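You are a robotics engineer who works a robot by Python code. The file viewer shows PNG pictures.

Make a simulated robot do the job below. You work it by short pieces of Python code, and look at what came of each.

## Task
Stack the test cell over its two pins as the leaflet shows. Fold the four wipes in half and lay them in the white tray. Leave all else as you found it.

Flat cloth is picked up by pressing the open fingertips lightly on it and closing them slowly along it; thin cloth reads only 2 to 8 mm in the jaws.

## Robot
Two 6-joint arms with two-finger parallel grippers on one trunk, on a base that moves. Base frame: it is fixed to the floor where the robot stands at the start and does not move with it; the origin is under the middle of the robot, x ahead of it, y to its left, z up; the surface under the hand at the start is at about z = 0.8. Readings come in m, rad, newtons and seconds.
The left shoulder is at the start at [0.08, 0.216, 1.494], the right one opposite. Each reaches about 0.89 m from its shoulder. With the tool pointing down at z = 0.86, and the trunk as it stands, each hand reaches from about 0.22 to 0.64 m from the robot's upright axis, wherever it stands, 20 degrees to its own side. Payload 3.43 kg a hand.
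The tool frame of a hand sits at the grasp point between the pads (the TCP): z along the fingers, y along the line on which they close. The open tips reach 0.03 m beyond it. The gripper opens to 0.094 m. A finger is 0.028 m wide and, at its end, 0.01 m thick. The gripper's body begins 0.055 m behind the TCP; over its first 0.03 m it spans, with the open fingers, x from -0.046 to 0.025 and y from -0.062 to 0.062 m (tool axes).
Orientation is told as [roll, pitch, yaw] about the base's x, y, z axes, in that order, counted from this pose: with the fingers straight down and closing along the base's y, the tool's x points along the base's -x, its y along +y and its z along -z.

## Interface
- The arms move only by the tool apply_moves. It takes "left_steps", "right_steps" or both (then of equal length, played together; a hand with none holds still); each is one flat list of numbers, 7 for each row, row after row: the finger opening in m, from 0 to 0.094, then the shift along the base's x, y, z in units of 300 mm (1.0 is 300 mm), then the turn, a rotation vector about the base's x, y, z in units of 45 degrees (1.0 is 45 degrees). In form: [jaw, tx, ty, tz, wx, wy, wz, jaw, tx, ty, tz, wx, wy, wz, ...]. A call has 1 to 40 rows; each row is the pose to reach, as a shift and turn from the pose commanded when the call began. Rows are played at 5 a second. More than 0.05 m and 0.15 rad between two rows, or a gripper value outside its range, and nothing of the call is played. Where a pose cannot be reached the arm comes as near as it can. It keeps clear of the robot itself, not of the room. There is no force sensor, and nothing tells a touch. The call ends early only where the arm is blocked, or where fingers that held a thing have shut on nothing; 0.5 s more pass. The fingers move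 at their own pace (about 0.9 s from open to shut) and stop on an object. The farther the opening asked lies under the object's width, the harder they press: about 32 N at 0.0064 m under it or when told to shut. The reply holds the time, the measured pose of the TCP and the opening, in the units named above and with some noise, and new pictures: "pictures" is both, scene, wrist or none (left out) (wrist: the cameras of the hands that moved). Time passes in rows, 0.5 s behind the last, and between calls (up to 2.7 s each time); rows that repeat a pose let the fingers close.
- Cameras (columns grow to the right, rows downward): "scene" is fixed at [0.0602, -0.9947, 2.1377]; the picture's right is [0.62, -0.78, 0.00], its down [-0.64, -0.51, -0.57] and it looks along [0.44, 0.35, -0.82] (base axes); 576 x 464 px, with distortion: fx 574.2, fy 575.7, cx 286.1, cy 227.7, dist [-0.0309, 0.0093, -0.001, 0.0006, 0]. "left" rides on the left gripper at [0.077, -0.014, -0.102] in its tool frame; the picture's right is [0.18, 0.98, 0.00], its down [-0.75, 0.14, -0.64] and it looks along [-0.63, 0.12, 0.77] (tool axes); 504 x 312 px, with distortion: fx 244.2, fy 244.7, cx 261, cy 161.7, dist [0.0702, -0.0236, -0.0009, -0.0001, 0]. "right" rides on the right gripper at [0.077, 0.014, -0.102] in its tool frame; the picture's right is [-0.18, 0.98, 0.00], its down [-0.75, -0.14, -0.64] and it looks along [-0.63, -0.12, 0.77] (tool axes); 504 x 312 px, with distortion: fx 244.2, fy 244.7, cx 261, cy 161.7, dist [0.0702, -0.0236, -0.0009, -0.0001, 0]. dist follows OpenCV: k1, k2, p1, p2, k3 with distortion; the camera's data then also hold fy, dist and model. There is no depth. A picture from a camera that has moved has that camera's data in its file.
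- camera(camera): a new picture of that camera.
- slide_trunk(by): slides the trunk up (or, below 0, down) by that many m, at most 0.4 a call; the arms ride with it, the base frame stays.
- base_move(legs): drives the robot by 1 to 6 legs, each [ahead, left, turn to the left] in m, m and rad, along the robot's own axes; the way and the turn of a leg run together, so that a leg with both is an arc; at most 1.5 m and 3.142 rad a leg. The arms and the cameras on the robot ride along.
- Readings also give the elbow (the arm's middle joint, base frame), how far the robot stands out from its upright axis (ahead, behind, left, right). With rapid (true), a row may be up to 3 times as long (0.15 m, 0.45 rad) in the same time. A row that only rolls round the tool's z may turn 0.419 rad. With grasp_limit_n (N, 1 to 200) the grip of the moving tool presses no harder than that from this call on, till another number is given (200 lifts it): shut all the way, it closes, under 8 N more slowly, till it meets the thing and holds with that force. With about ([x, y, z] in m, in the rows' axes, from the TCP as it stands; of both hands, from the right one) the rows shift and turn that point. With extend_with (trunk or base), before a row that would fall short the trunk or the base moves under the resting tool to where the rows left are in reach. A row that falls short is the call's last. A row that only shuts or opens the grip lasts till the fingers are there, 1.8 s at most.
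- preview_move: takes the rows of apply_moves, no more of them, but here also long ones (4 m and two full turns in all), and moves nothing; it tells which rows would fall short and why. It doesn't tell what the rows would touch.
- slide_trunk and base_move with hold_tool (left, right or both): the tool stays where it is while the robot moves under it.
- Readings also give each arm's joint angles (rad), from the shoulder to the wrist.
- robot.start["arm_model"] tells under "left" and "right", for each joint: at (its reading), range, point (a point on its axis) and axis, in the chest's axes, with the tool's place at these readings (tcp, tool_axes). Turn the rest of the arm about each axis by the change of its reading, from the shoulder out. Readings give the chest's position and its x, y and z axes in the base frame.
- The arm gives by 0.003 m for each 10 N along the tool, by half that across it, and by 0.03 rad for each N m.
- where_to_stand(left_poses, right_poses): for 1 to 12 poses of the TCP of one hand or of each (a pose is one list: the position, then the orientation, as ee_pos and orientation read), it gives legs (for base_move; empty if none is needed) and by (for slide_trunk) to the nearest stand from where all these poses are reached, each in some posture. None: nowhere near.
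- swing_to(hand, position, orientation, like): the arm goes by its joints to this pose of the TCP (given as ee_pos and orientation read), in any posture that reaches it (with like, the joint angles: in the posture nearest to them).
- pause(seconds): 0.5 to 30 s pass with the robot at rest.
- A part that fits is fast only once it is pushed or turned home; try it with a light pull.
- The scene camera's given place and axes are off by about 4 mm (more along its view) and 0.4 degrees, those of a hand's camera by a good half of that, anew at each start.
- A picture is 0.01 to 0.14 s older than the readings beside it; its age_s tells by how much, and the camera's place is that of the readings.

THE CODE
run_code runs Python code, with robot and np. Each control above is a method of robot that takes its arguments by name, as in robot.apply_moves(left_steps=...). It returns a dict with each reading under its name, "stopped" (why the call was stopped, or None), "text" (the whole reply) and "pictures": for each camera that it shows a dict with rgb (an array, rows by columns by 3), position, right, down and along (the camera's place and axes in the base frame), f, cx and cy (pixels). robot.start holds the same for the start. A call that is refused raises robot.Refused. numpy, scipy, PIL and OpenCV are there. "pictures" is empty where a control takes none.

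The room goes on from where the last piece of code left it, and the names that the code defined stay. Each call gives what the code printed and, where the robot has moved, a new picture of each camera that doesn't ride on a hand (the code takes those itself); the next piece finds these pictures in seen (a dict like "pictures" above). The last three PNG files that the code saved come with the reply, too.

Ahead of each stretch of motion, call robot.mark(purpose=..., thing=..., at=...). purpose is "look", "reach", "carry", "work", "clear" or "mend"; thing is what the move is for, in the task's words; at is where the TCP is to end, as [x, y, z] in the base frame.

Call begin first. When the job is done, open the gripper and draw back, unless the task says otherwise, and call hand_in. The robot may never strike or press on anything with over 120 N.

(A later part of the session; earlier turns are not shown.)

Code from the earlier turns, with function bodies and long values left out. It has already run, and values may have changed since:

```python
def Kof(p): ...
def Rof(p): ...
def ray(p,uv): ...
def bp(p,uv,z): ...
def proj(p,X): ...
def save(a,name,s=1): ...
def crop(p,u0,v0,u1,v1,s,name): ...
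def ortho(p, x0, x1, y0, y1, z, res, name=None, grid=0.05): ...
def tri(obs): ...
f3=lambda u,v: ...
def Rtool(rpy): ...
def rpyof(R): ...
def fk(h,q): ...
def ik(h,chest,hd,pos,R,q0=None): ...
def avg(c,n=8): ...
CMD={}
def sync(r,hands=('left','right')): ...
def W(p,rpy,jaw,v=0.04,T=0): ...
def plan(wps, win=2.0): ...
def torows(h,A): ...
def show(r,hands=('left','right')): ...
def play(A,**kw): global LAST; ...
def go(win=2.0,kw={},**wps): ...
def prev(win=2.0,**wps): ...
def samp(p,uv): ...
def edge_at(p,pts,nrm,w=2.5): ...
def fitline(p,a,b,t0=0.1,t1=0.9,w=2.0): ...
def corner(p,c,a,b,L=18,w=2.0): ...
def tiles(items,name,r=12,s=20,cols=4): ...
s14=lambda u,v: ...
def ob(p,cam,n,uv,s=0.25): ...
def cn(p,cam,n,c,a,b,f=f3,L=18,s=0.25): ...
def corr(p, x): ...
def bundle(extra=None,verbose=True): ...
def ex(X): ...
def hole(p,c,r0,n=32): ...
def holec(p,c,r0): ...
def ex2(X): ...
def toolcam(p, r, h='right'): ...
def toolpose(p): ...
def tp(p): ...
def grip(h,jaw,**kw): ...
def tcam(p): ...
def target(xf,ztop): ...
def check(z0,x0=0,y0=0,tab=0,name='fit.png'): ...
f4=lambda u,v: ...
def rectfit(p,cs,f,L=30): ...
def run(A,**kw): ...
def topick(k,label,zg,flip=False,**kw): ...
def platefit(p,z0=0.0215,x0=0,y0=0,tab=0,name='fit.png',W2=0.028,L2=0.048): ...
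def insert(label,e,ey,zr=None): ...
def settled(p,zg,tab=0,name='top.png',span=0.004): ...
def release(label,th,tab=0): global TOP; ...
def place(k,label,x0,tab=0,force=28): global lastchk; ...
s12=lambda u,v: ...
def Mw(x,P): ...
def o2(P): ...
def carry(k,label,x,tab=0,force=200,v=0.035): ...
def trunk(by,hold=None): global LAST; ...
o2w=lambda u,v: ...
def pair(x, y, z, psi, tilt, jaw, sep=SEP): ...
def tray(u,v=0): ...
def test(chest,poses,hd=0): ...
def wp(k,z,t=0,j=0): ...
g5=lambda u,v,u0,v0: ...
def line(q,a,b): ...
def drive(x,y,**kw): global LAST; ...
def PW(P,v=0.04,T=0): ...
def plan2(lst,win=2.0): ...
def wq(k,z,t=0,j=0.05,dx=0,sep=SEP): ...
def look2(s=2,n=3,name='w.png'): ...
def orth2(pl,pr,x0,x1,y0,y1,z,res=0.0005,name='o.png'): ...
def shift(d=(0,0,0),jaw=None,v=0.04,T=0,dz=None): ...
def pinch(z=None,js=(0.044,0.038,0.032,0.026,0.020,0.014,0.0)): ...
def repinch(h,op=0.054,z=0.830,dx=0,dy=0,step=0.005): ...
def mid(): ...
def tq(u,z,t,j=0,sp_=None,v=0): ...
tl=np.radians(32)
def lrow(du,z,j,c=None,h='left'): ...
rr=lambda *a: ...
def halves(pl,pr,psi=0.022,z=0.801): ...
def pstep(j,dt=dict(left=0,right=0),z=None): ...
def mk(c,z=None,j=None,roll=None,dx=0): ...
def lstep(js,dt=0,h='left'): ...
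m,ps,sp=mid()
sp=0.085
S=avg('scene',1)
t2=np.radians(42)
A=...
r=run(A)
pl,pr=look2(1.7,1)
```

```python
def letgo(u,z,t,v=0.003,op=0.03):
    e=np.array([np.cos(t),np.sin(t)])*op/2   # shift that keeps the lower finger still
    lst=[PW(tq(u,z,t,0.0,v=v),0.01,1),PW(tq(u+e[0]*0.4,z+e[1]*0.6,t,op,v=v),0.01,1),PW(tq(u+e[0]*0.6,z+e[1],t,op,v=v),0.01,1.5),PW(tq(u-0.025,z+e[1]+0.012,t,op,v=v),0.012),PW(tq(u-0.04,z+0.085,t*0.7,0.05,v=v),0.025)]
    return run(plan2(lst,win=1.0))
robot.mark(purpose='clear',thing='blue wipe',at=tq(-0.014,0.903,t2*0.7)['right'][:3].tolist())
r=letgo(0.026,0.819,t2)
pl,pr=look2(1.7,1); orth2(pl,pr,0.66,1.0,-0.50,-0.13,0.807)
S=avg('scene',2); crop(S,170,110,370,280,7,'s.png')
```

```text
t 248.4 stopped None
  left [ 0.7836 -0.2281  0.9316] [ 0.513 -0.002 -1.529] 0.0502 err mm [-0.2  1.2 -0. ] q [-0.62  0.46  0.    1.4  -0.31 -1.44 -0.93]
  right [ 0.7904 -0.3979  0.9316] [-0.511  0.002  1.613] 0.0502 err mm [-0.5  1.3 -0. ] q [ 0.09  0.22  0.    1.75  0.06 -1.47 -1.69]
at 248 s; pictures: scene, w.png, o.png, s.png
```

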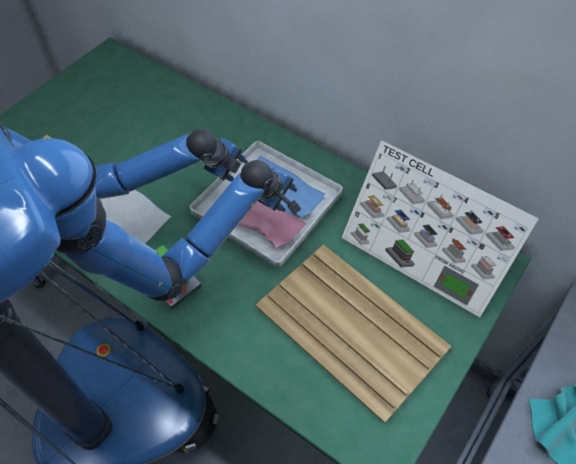

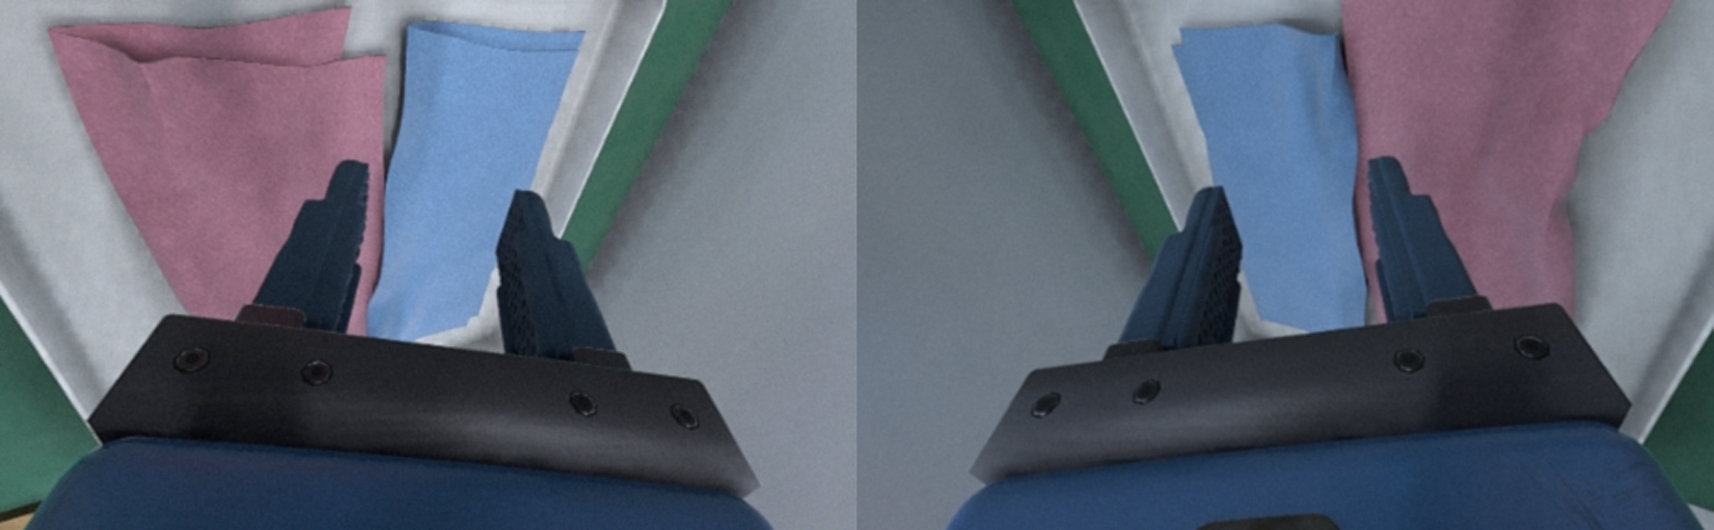

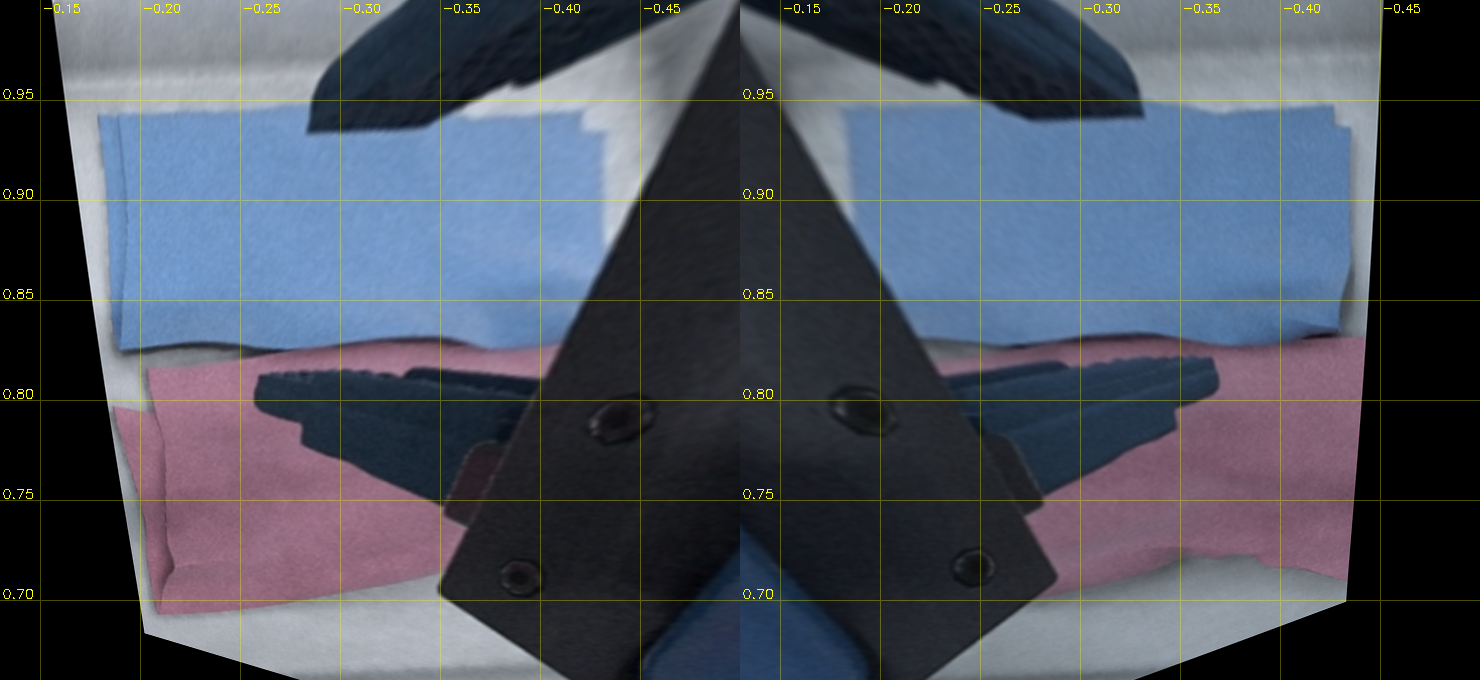

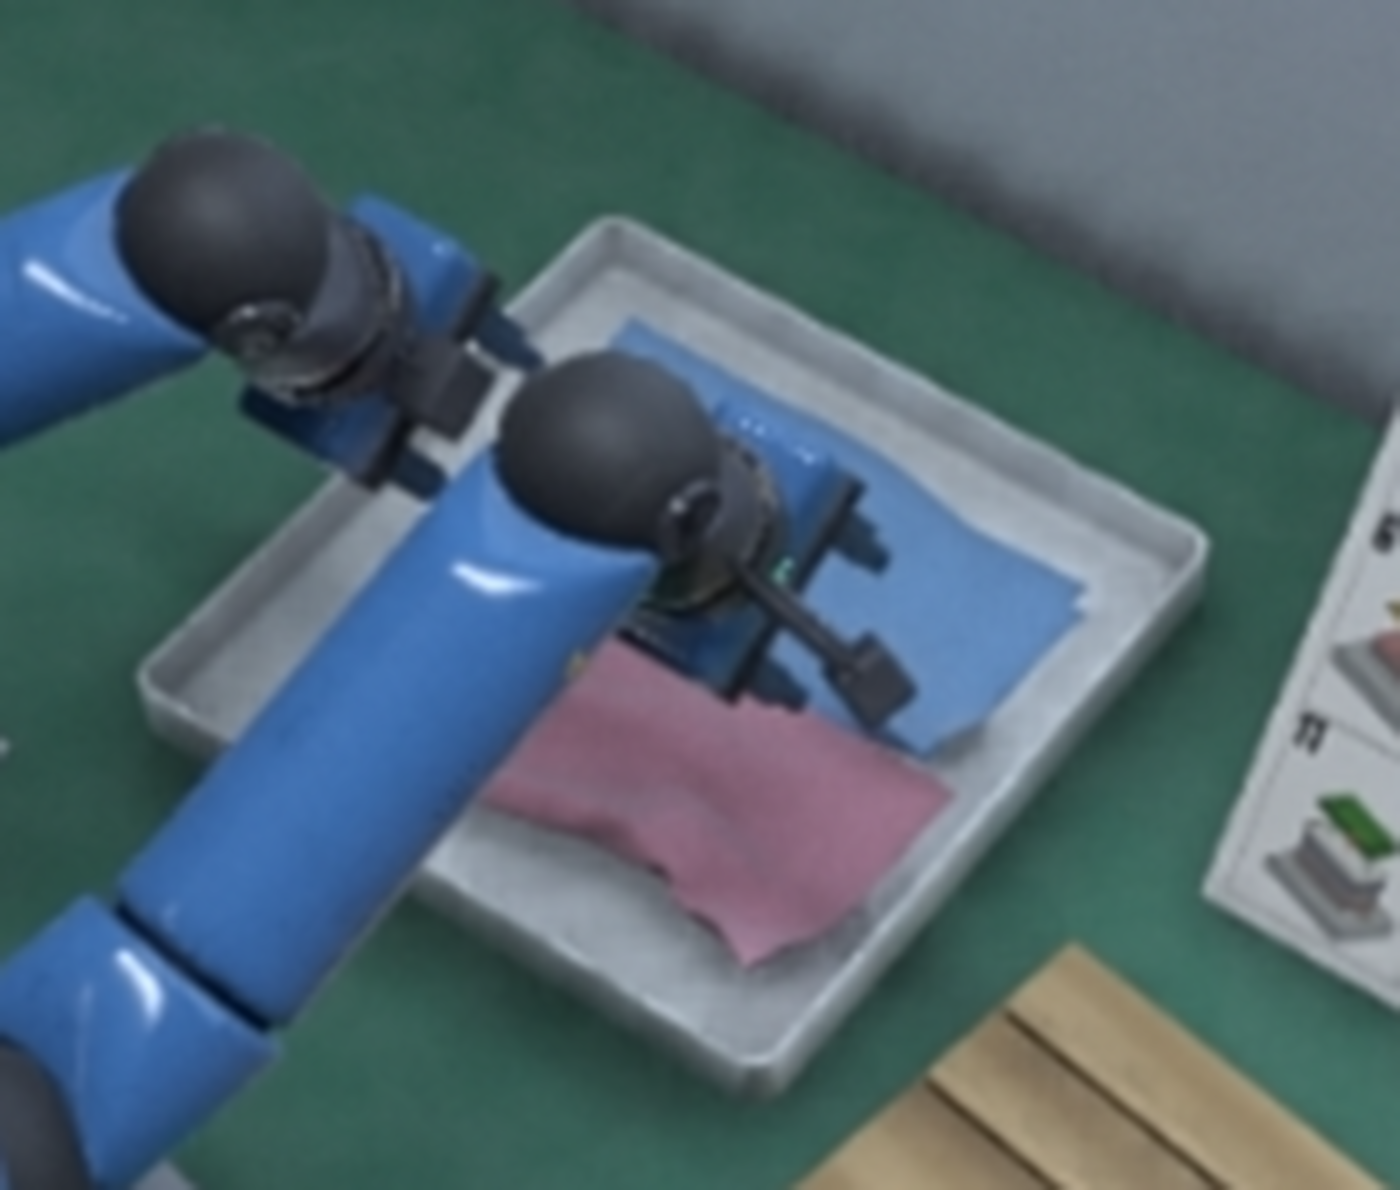

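```python
def land(k,via=None):
    def adj(P,zl=None):
        P['left'][3]+=-0.005; P['right'][3]+=0.008
        if zl is not None: P['left'][2]=zl
        return P
    lst=([] if via is None else [PW(via,0.045)])+[PW(adj(wq(k,0.848,dx=0.005)),0.045),PW(adj(wq(k,0.812),0.852),0.02),PW(adj(wq(k,0.7977),0.846),0.005)]
    r=run(plan2(lst)); pl,pr=look2(1.7,2); halves(pl,pr); return pl,pr
robot.mark(purpose='reach',thing='white wipe',at=[0.484,-0.091,0.830])
r=drive(0.12,-0.10)
pl,pr=land('white',pair(0.60,-0.07,0.88,0.03,0.3,0.05))
orth2(pl,pr,0.30,0.66,-0.185,0.175,0.801)
```

```text
t 250.1 stopped None
  left [ 0.7132 -0.1767  0.9318] [ 0.515 -0.002 -1.529] 0.0502 err mm [0. 0. 0.] q [-0.62  0.46  0.    1.39 -0.31 -1.44 -0.93]
  right [ 0.7202 -0.3462  0.9325] [-0.511  0.002  1.613] 0.0502 err mm [0. 0. 0.] q [ 0.09  0.22  0.    1.75  0.06 -1.47 -1.69]
[0.1194, -0.0991, 1.3659] [0.1185, -0.1018, 0.007] None []
t 253.3 stopped None
  left [0.4807 0.0782 0.8454] [-0.002  0.002 -1.546] 0.0502 err mm [ 0.3 -0.9 -0.6] q [-0.13 -0.19  0.    2.02  0.   -1.84 -1.41]
  right [ 0.4846 -0.0914  0.8313] [0.004 0.002 1.594] 0.0502 err mm [ 0.3 -0.5  1.9] q [-0.66  0.02  0.    1.76  0.   -1.79 -0.93]
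left far 121.0 near 123.5 diff -2.5 opening 0.0502 roll -0.002
right far 121.5 near 123.5 diff -2.0 opening 0.0502 roll 0.004
at 253 s; pictures: scene, w.png, o.png
```

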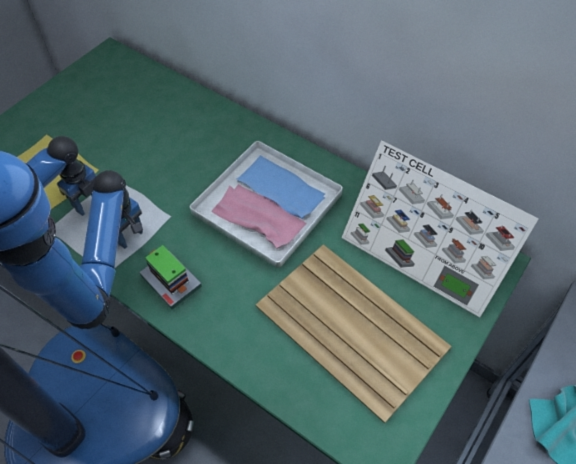

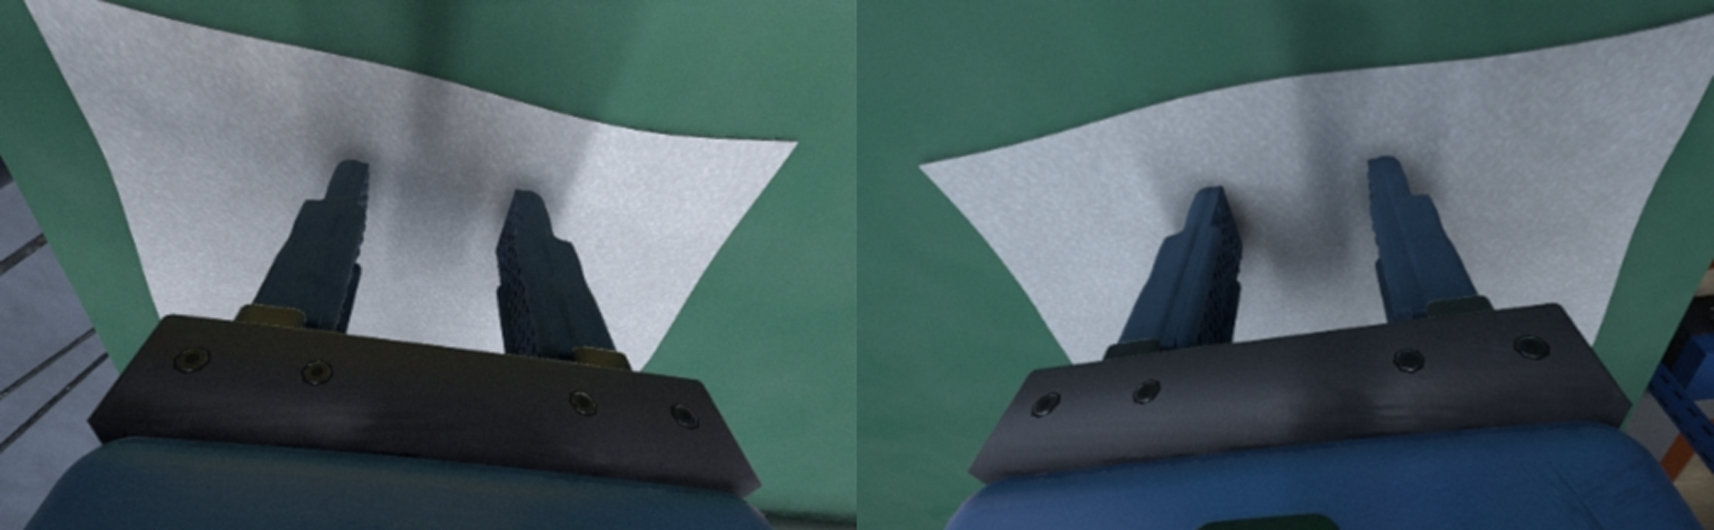

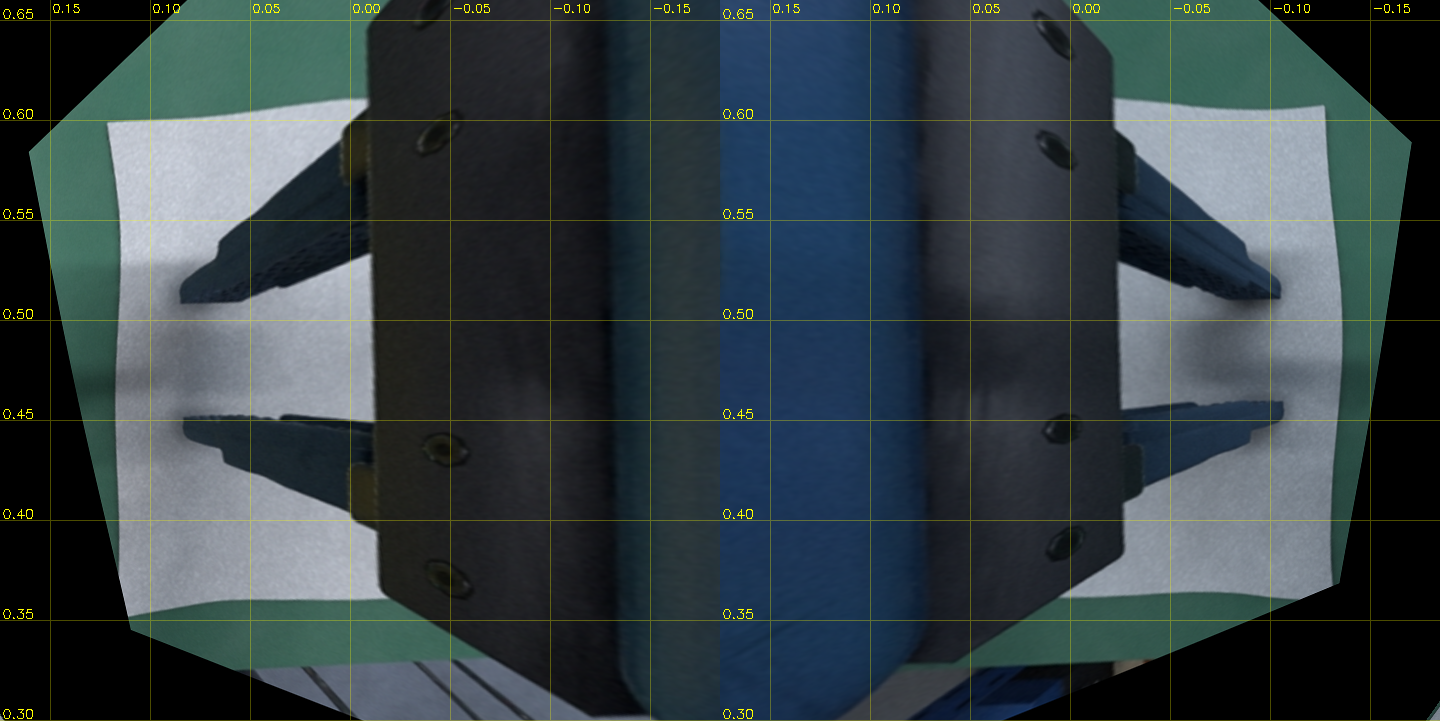

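```python
robot.mark(purpose='work',thing='fold white wipe',at=[0.484,-0.091,0.830])
H=lstep([0.044,0.038],0,'right')
```

```text
t 254.7 stopped None
  right [ 0.4854 -0.0911  0.8313] [ 0.005 -0.003  1.593] 0.0354 err mm [ 1.1 -0.2  1.9] q [-0.66  0.02  0.    1.76  0.   -1.79 -0.93]
left far 120.5 near 123.5 diff -3.0 opening 0.0502 roll -0.002
right far 116.5 near 120.5 diff -4.0 opening 0.0354 roll 0.005
at 255 s; pictures: scene, w.png
```

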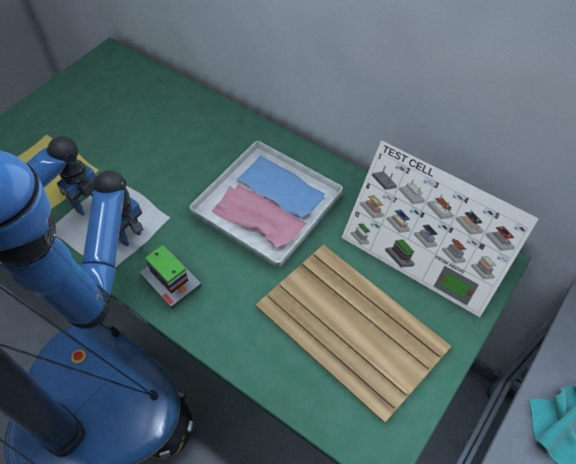

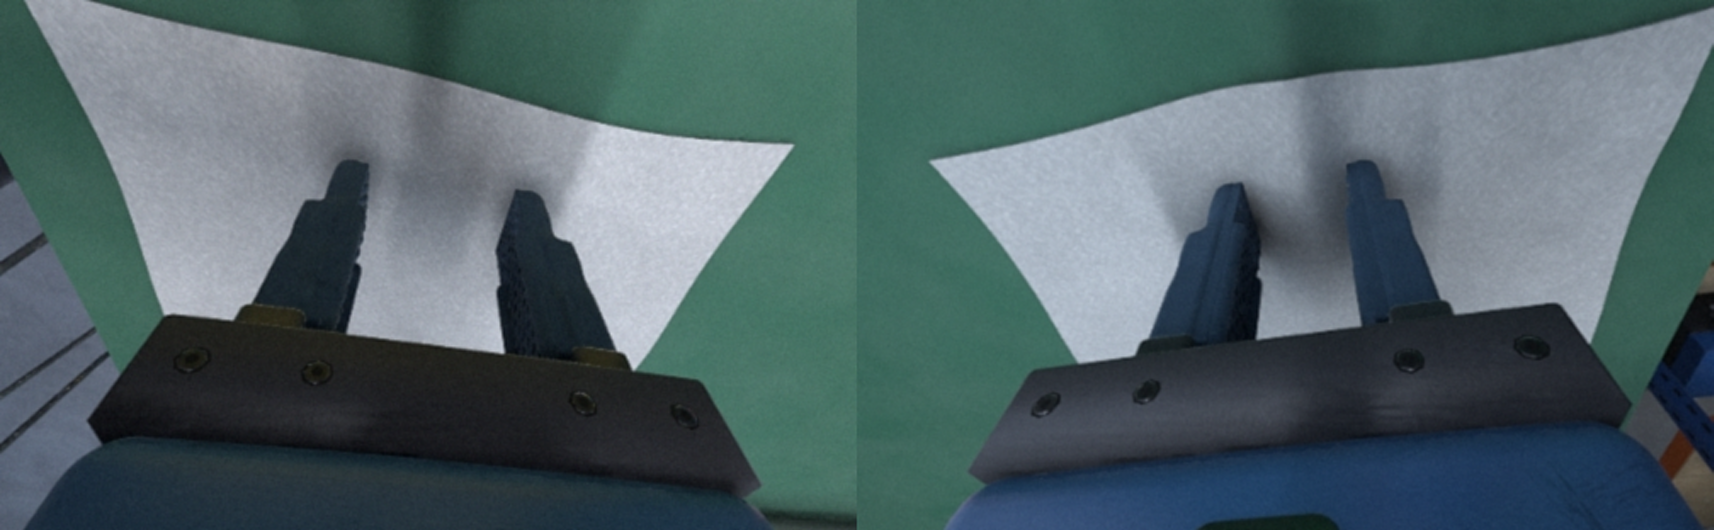

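```python
H=lstep([0.032,0.026],0.003,'right')
```

```text
t 255.8 stopped None
  right [ 0.4847 -0.0911  0.8313] [ 0.003 -0.002  1.592] 0.0239 err mm [ 0.4 -0.2  1.9] q [-0.66  0.02  0.    1.76  0.   -1.79 -0.93]
left far 120.0 near 123.0 diff -3.0 opening 0.0502 roll -0.002
right far 113.5 near 114.5 diff -1.0 opening 0.0239 roll 0.003
at 256 s; pictures: scene, w.png
```

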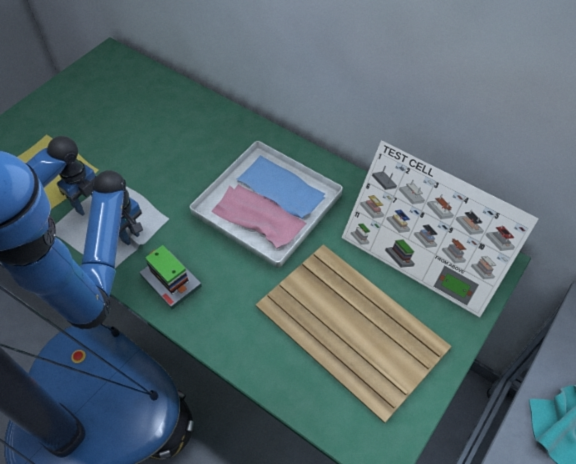

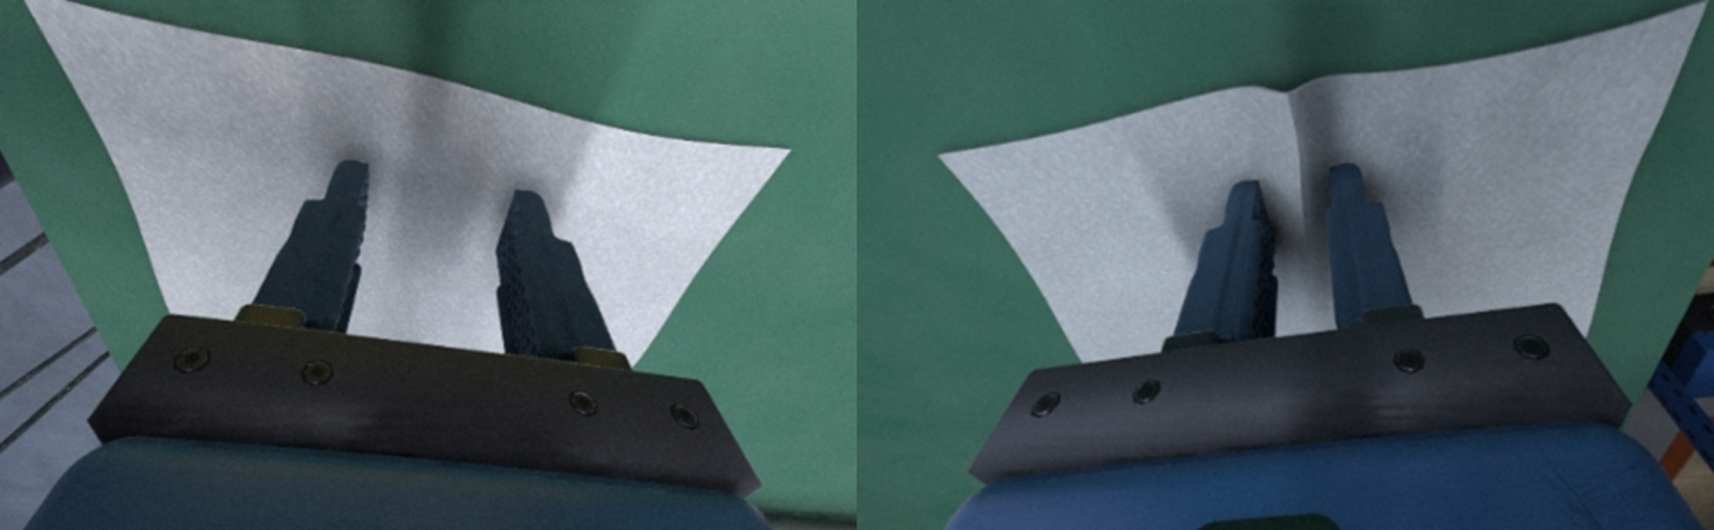

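```python
robot.mark(purpose='work',thing='fold white wipe',at=[0.4845,-0.091,0.83])
lstep([0.020,0.014,0.0],0,'right')
```

```text
t 257.5 stopped None
  right [ 0.4846 -0.0909  0.8313] [0.003 0.    1.592] 0.0021 err mm [0.3 0.  1.9] q [-0.66  0.02  0.    1.76  0.   -1.79 -0.92]
left far 118.0 near 123.0 diff -5.0 opening 0.0502 roll -0.002
right far 107.5 near 104.0 diff 3.5 opening 0.0021 roll 0.003
at 258 s; pictures: scene, w.png
```

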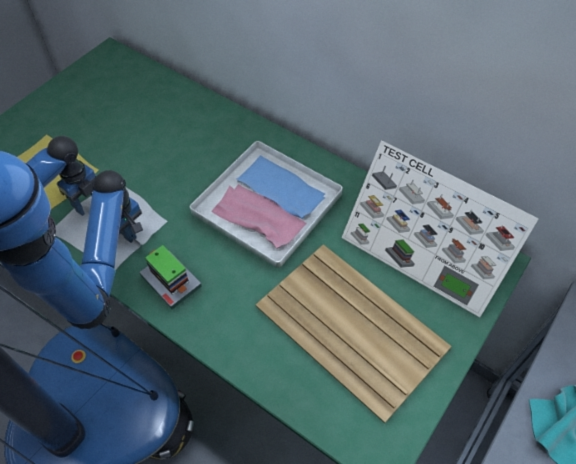

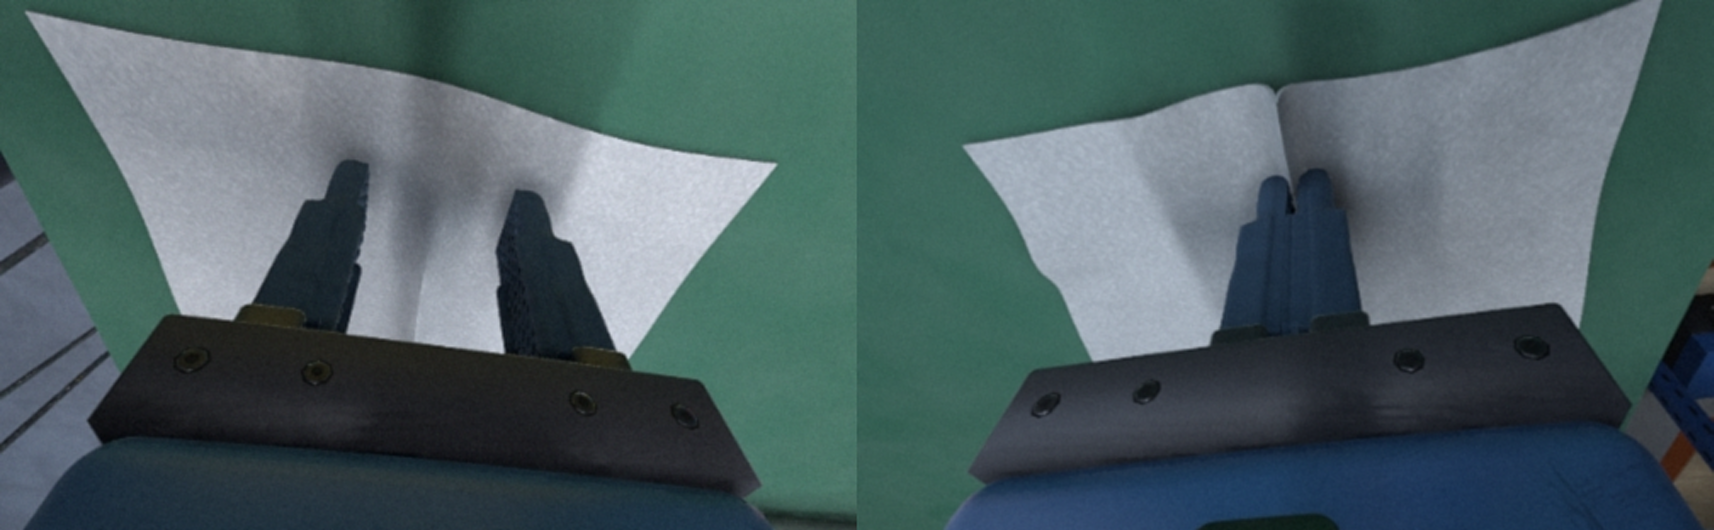

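```python
robot.mark(purpose='reach',thing='white wipe',at=[0.480,0.079,0.83])
cl=CMD['left'].copy(); cr=CMD['right'].copy()
L=[mk(cl),mk(cl),mk(cl,0.843,dx=-0.0005),mk(cl,0.838,dx=-0.001),mk(cl,0.833,dx=-0.001),mk(cl,0.8292,dx=-0.001)]
R_=[mk(cr,0.836),mk(cr,0.844),mk(cr,0.851),mk(cr,0.854),mk(cr,0.854),mk(cr,0.854)]
r=play({'left':np.array(L),'right':np.array(R_)}); pl,pr=look2(1.7,2); halves(pl,pr)
```

```text
t 259.2 stopped None
  left [0.4798 0.0787 0.8316] [ 0.     0.002 -1.545] 0.0502 err mm [ 0.4 -0.4  2.4] q [-0.13 -0.2   0.    1.99 -0.   -1.79 -1.41]
  right [ 0.4851 -0.0915  0.8539] [ 0.003 -0.002  1.592] 0.0021 err mm [ 0.8 -0.6 -0.1] q [-0.66  0.03  0.    1.83  0.   -1.86 -0.93]
left far 117.0 near 122.0 diff -5.0 opening 0.0502 roll 0.0
right far 105.0 near 102.0 diff 3.0 opening 0.0021 roll 0.003
at 259 s; pictures: scene, w.png
```

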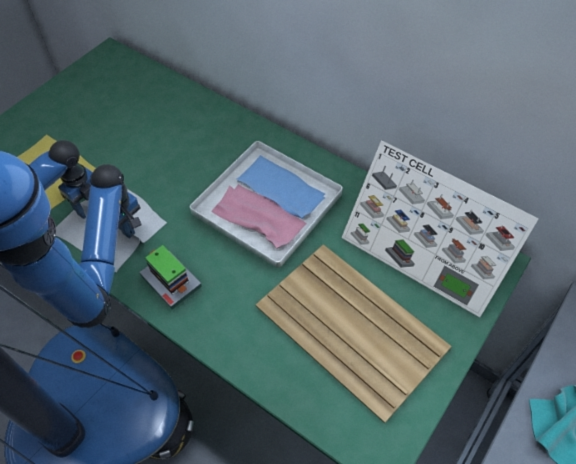

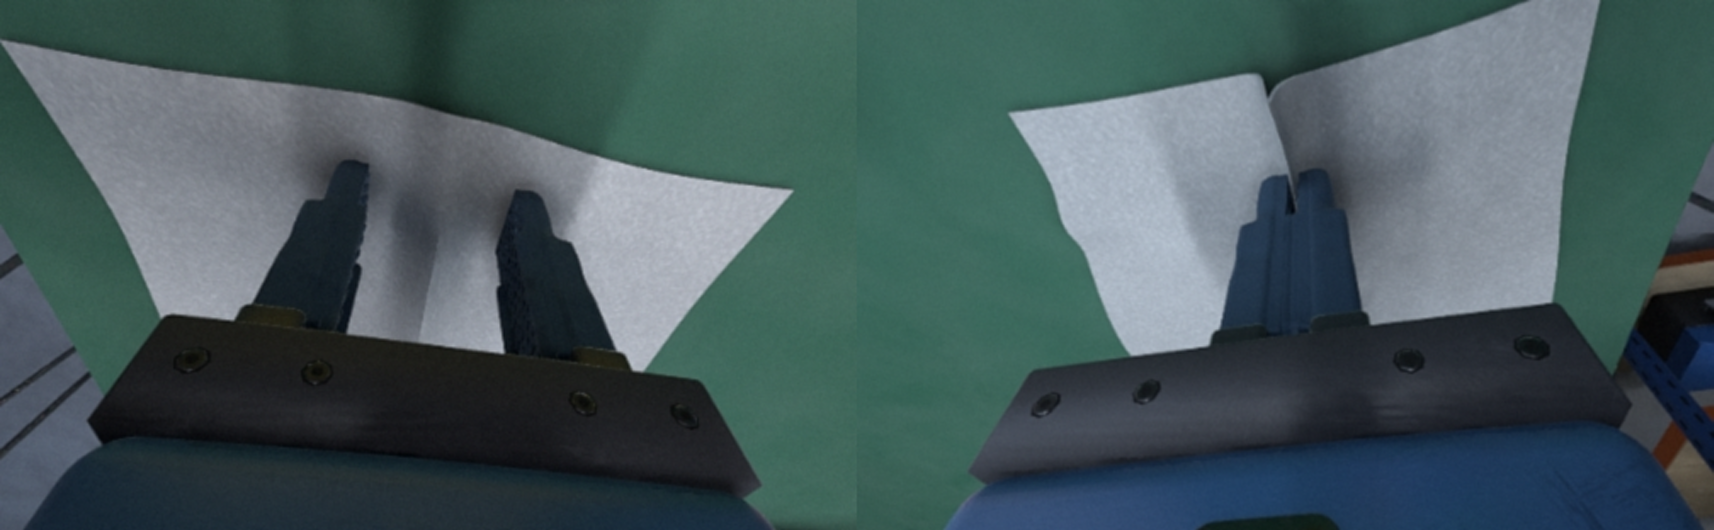

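```python
robot.mark(purpose='work',thing='fold white wipe',at=[0.480,0.079,0.83])
lstep([0.044,0.038,0.032,0.026])
```

```text
t 261.1 stopped None
  left [0.4808 0.0785 0.8316] [ 0.     0.    -1.545] 0.0247 err mm [ 1.4 -0.6  2.4] q [-0.13 -0.2   0.    1.99  0.   -1.79 -1.41]
left far 111.5 near 120.5 diff -9.0 opening 0.0247 roll 0.0
right far 102.5 near 101.5 diff 1.0 opening 0.0021 roll 0.003
at 261 s; pictures: scene, w.png
```

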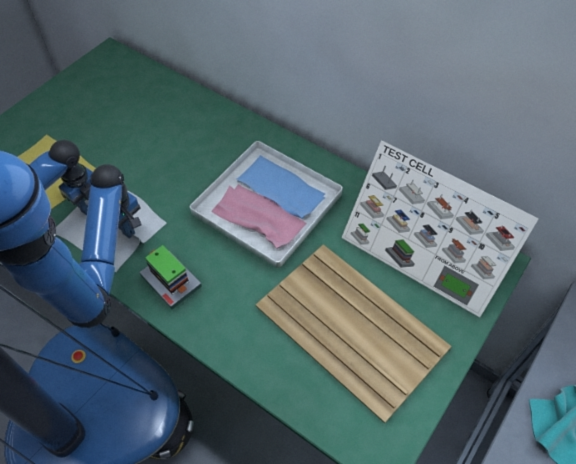

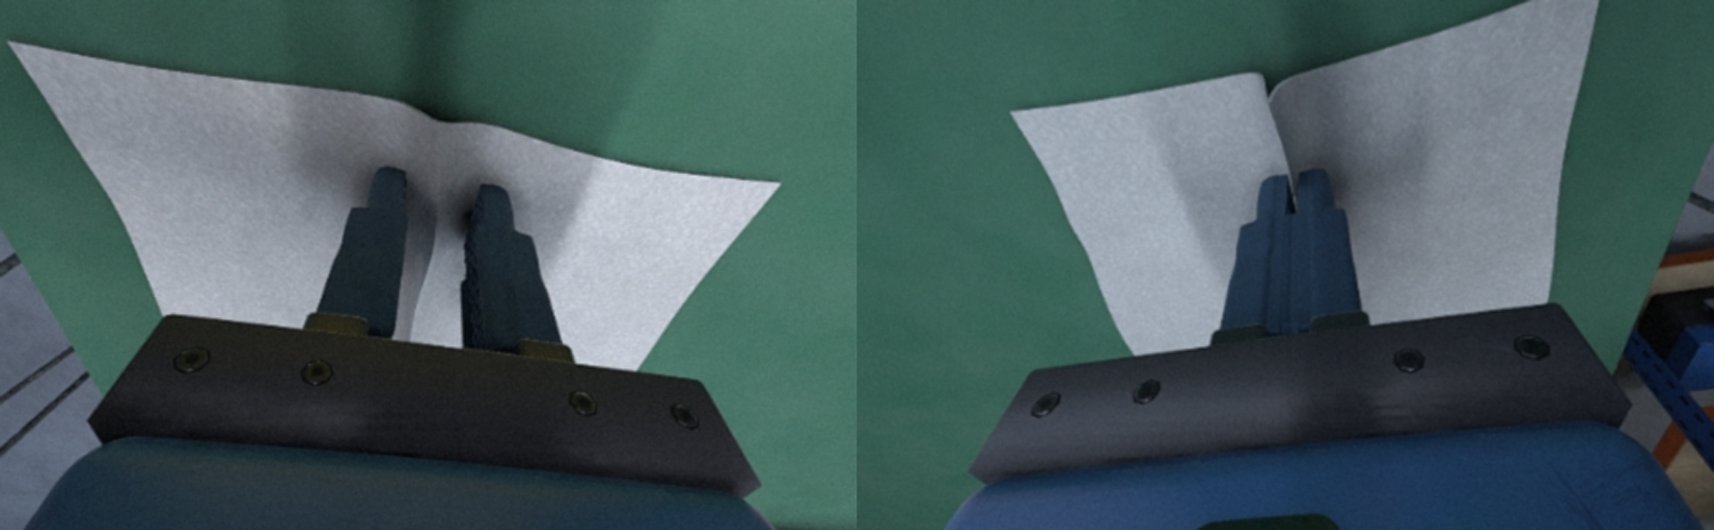

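```python
lstep([0.020,0.014],0.005)
```

```text
t 262.1 stopped None
  left [0.48   0.0784 0.8316] [ 0.002  0.004 -1.545] 0.0125 err mm [ 0.6 -0.7  2.4] q [-0.14 -0.2   0.    1.99 -0.   -1.79 -1.41]
left far 106.0 near 114.5 diff -8.5 opening 0.0125 roll 0.002
right far 100.5 near 100.0 diff 0.5 opening 0.0021 roll 0.003
at 262 s; pictures: scene, w.png
```

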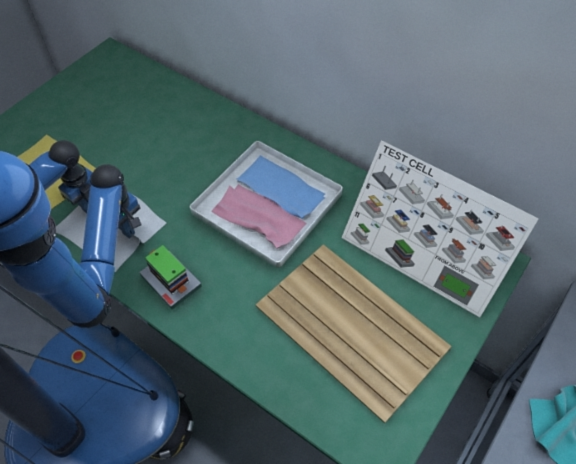

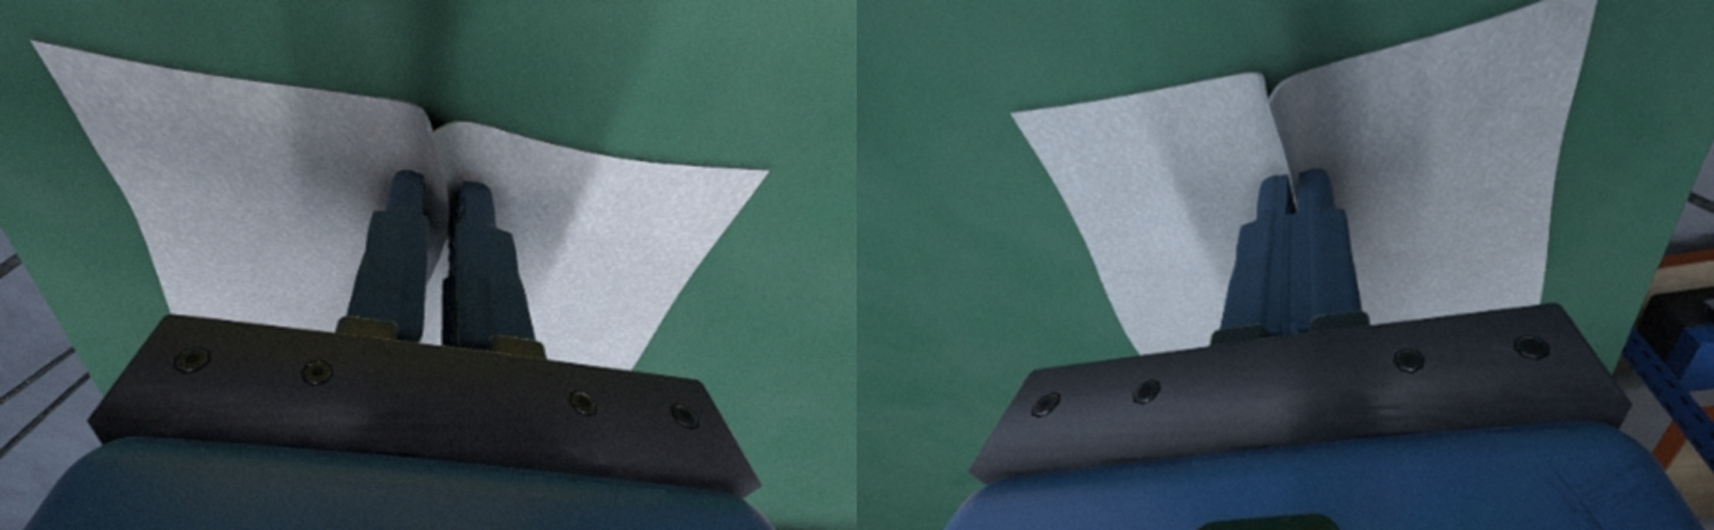

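```python
lstep([0.008,0.0],0.005)
```

```text
t 262.8 stopped None
  left [0.48   0.0783 0.8316] [ 0.002  0.005 -1.545] 0.0023 err mm [ 0.6 -0.8  2.4] q [-0.14 -0.2   0.    1.99 -0.   -1.79 -1.41]
left far 102.5 near 109.5 diff -7.0 opening 0.0023 roll 0.002
right far 100.5 near 99.0 diff 1.5 opening 0.0021 roll 0.003
at 263 s; pictures: scene, w.png
```

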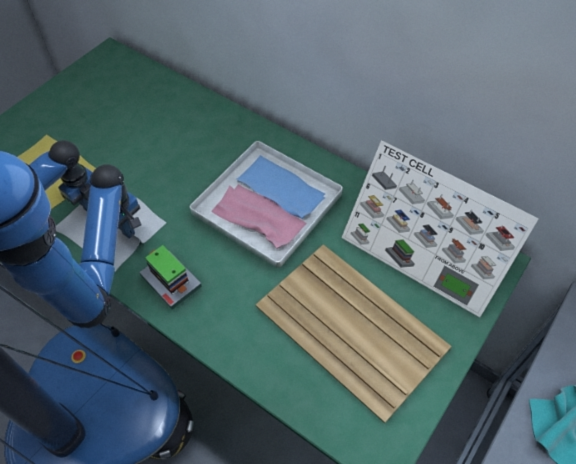

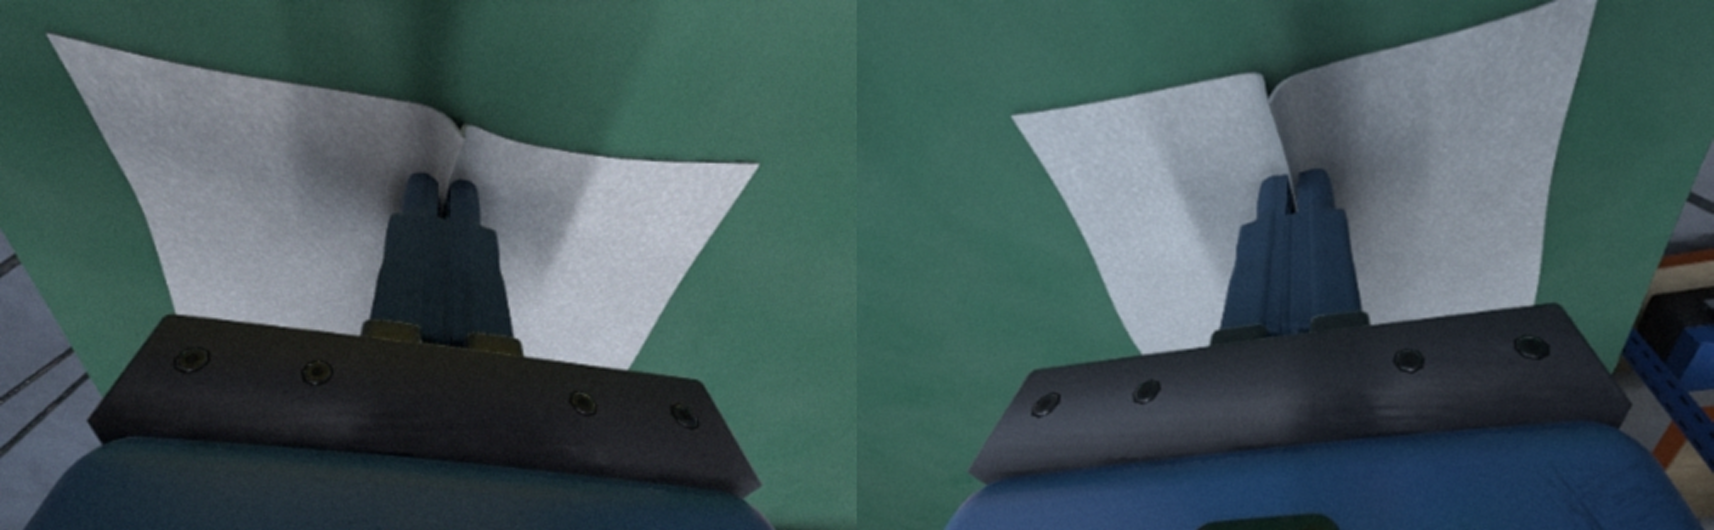

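```python
m,ps,sp_now=mid(); print(m,ps,sp_now); sp=0.085
hov=tq(0.0,0.962,tl,v=0.003)
robot.mark(purpose='carry',thing='white wipe to the tray',at=[float(x) for x in (hov['left'][:3]+hov['right'][:3])/2])
lst=[PW(pair(m[0],m[1],0.838,ps,0.0,0,sp),0.010),
     PW(pair(m[0]+0.012,m[1],0.90,ps,0.15,0,sp),0.018),
     PW(pair(m[0]+0.06,m[1],0.955,ps,0.32,0,sp),0.022),
     PW(pair(0.64,-0.07,0.968,0.03,0.42,0,sp),0.028),
     PW(pair(0.76,-0.23,0.968,0.038,0.50,0,sp),0.028),
     PW(hov,0.022)]
r=run(plan2(lst,win=2.5)); pl,pr=look2(1.7,2)
```

```text
[ 0.4819 -0.0059  0.8099] 0.02702469766893789 0.08591177027105822
t 269.8 stopped None
  left [ 0.7966 -0.2289  0.9893] [ 0.557  0.    -1.529] 0.0023 err mm [ 0.1 -0.1  0.4] q [-0.62  0.78  0.    0.99 -0.34 -1.33 -0.9 ]
  right [ 0.8035 -0.3988  0.9894] [-0.555 -0.002  1.611] 0.0021 err mm [-0.2 -0.2  0.5] q [ 0.18  0.48  0.    1.53  0.12 -1.47 -1.77]
at 270 s; pictures: scene, w.png
```

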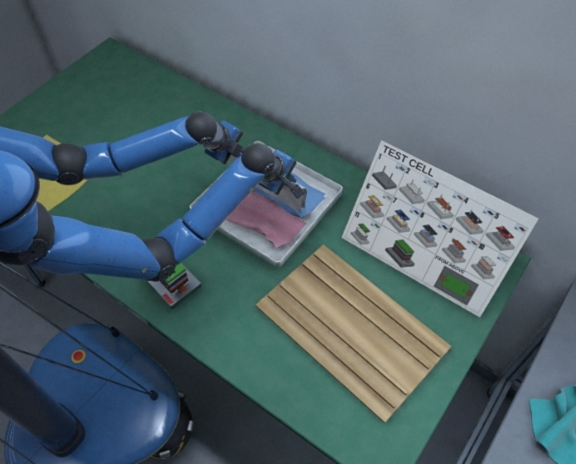

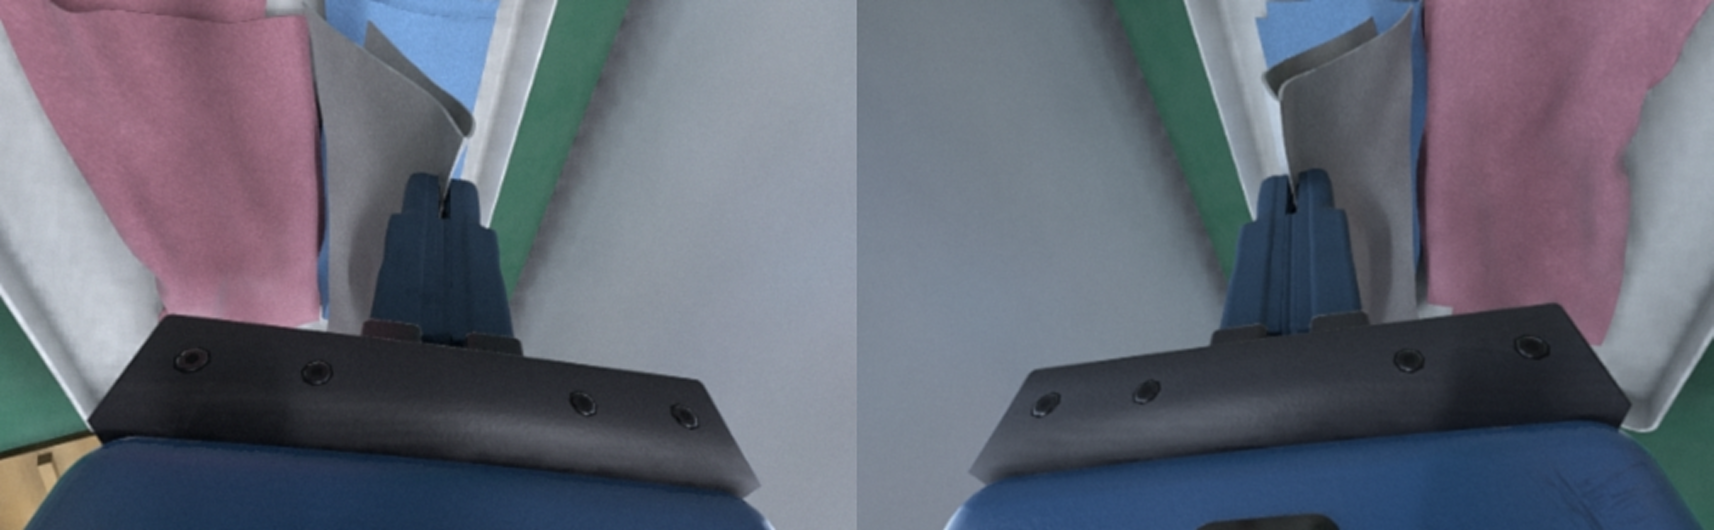

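```python
ps_=avg('scene',4)
im=ps_['rgb'][130:280,180:350]
save(im,'s.png',6)
save(np.hstack([pl['rgb'][0:120,150:330],pr['rgb'][0:120,190:370]]),'w.png',5)
```

```text
at 270 s; pictures: s.png, w.png
```

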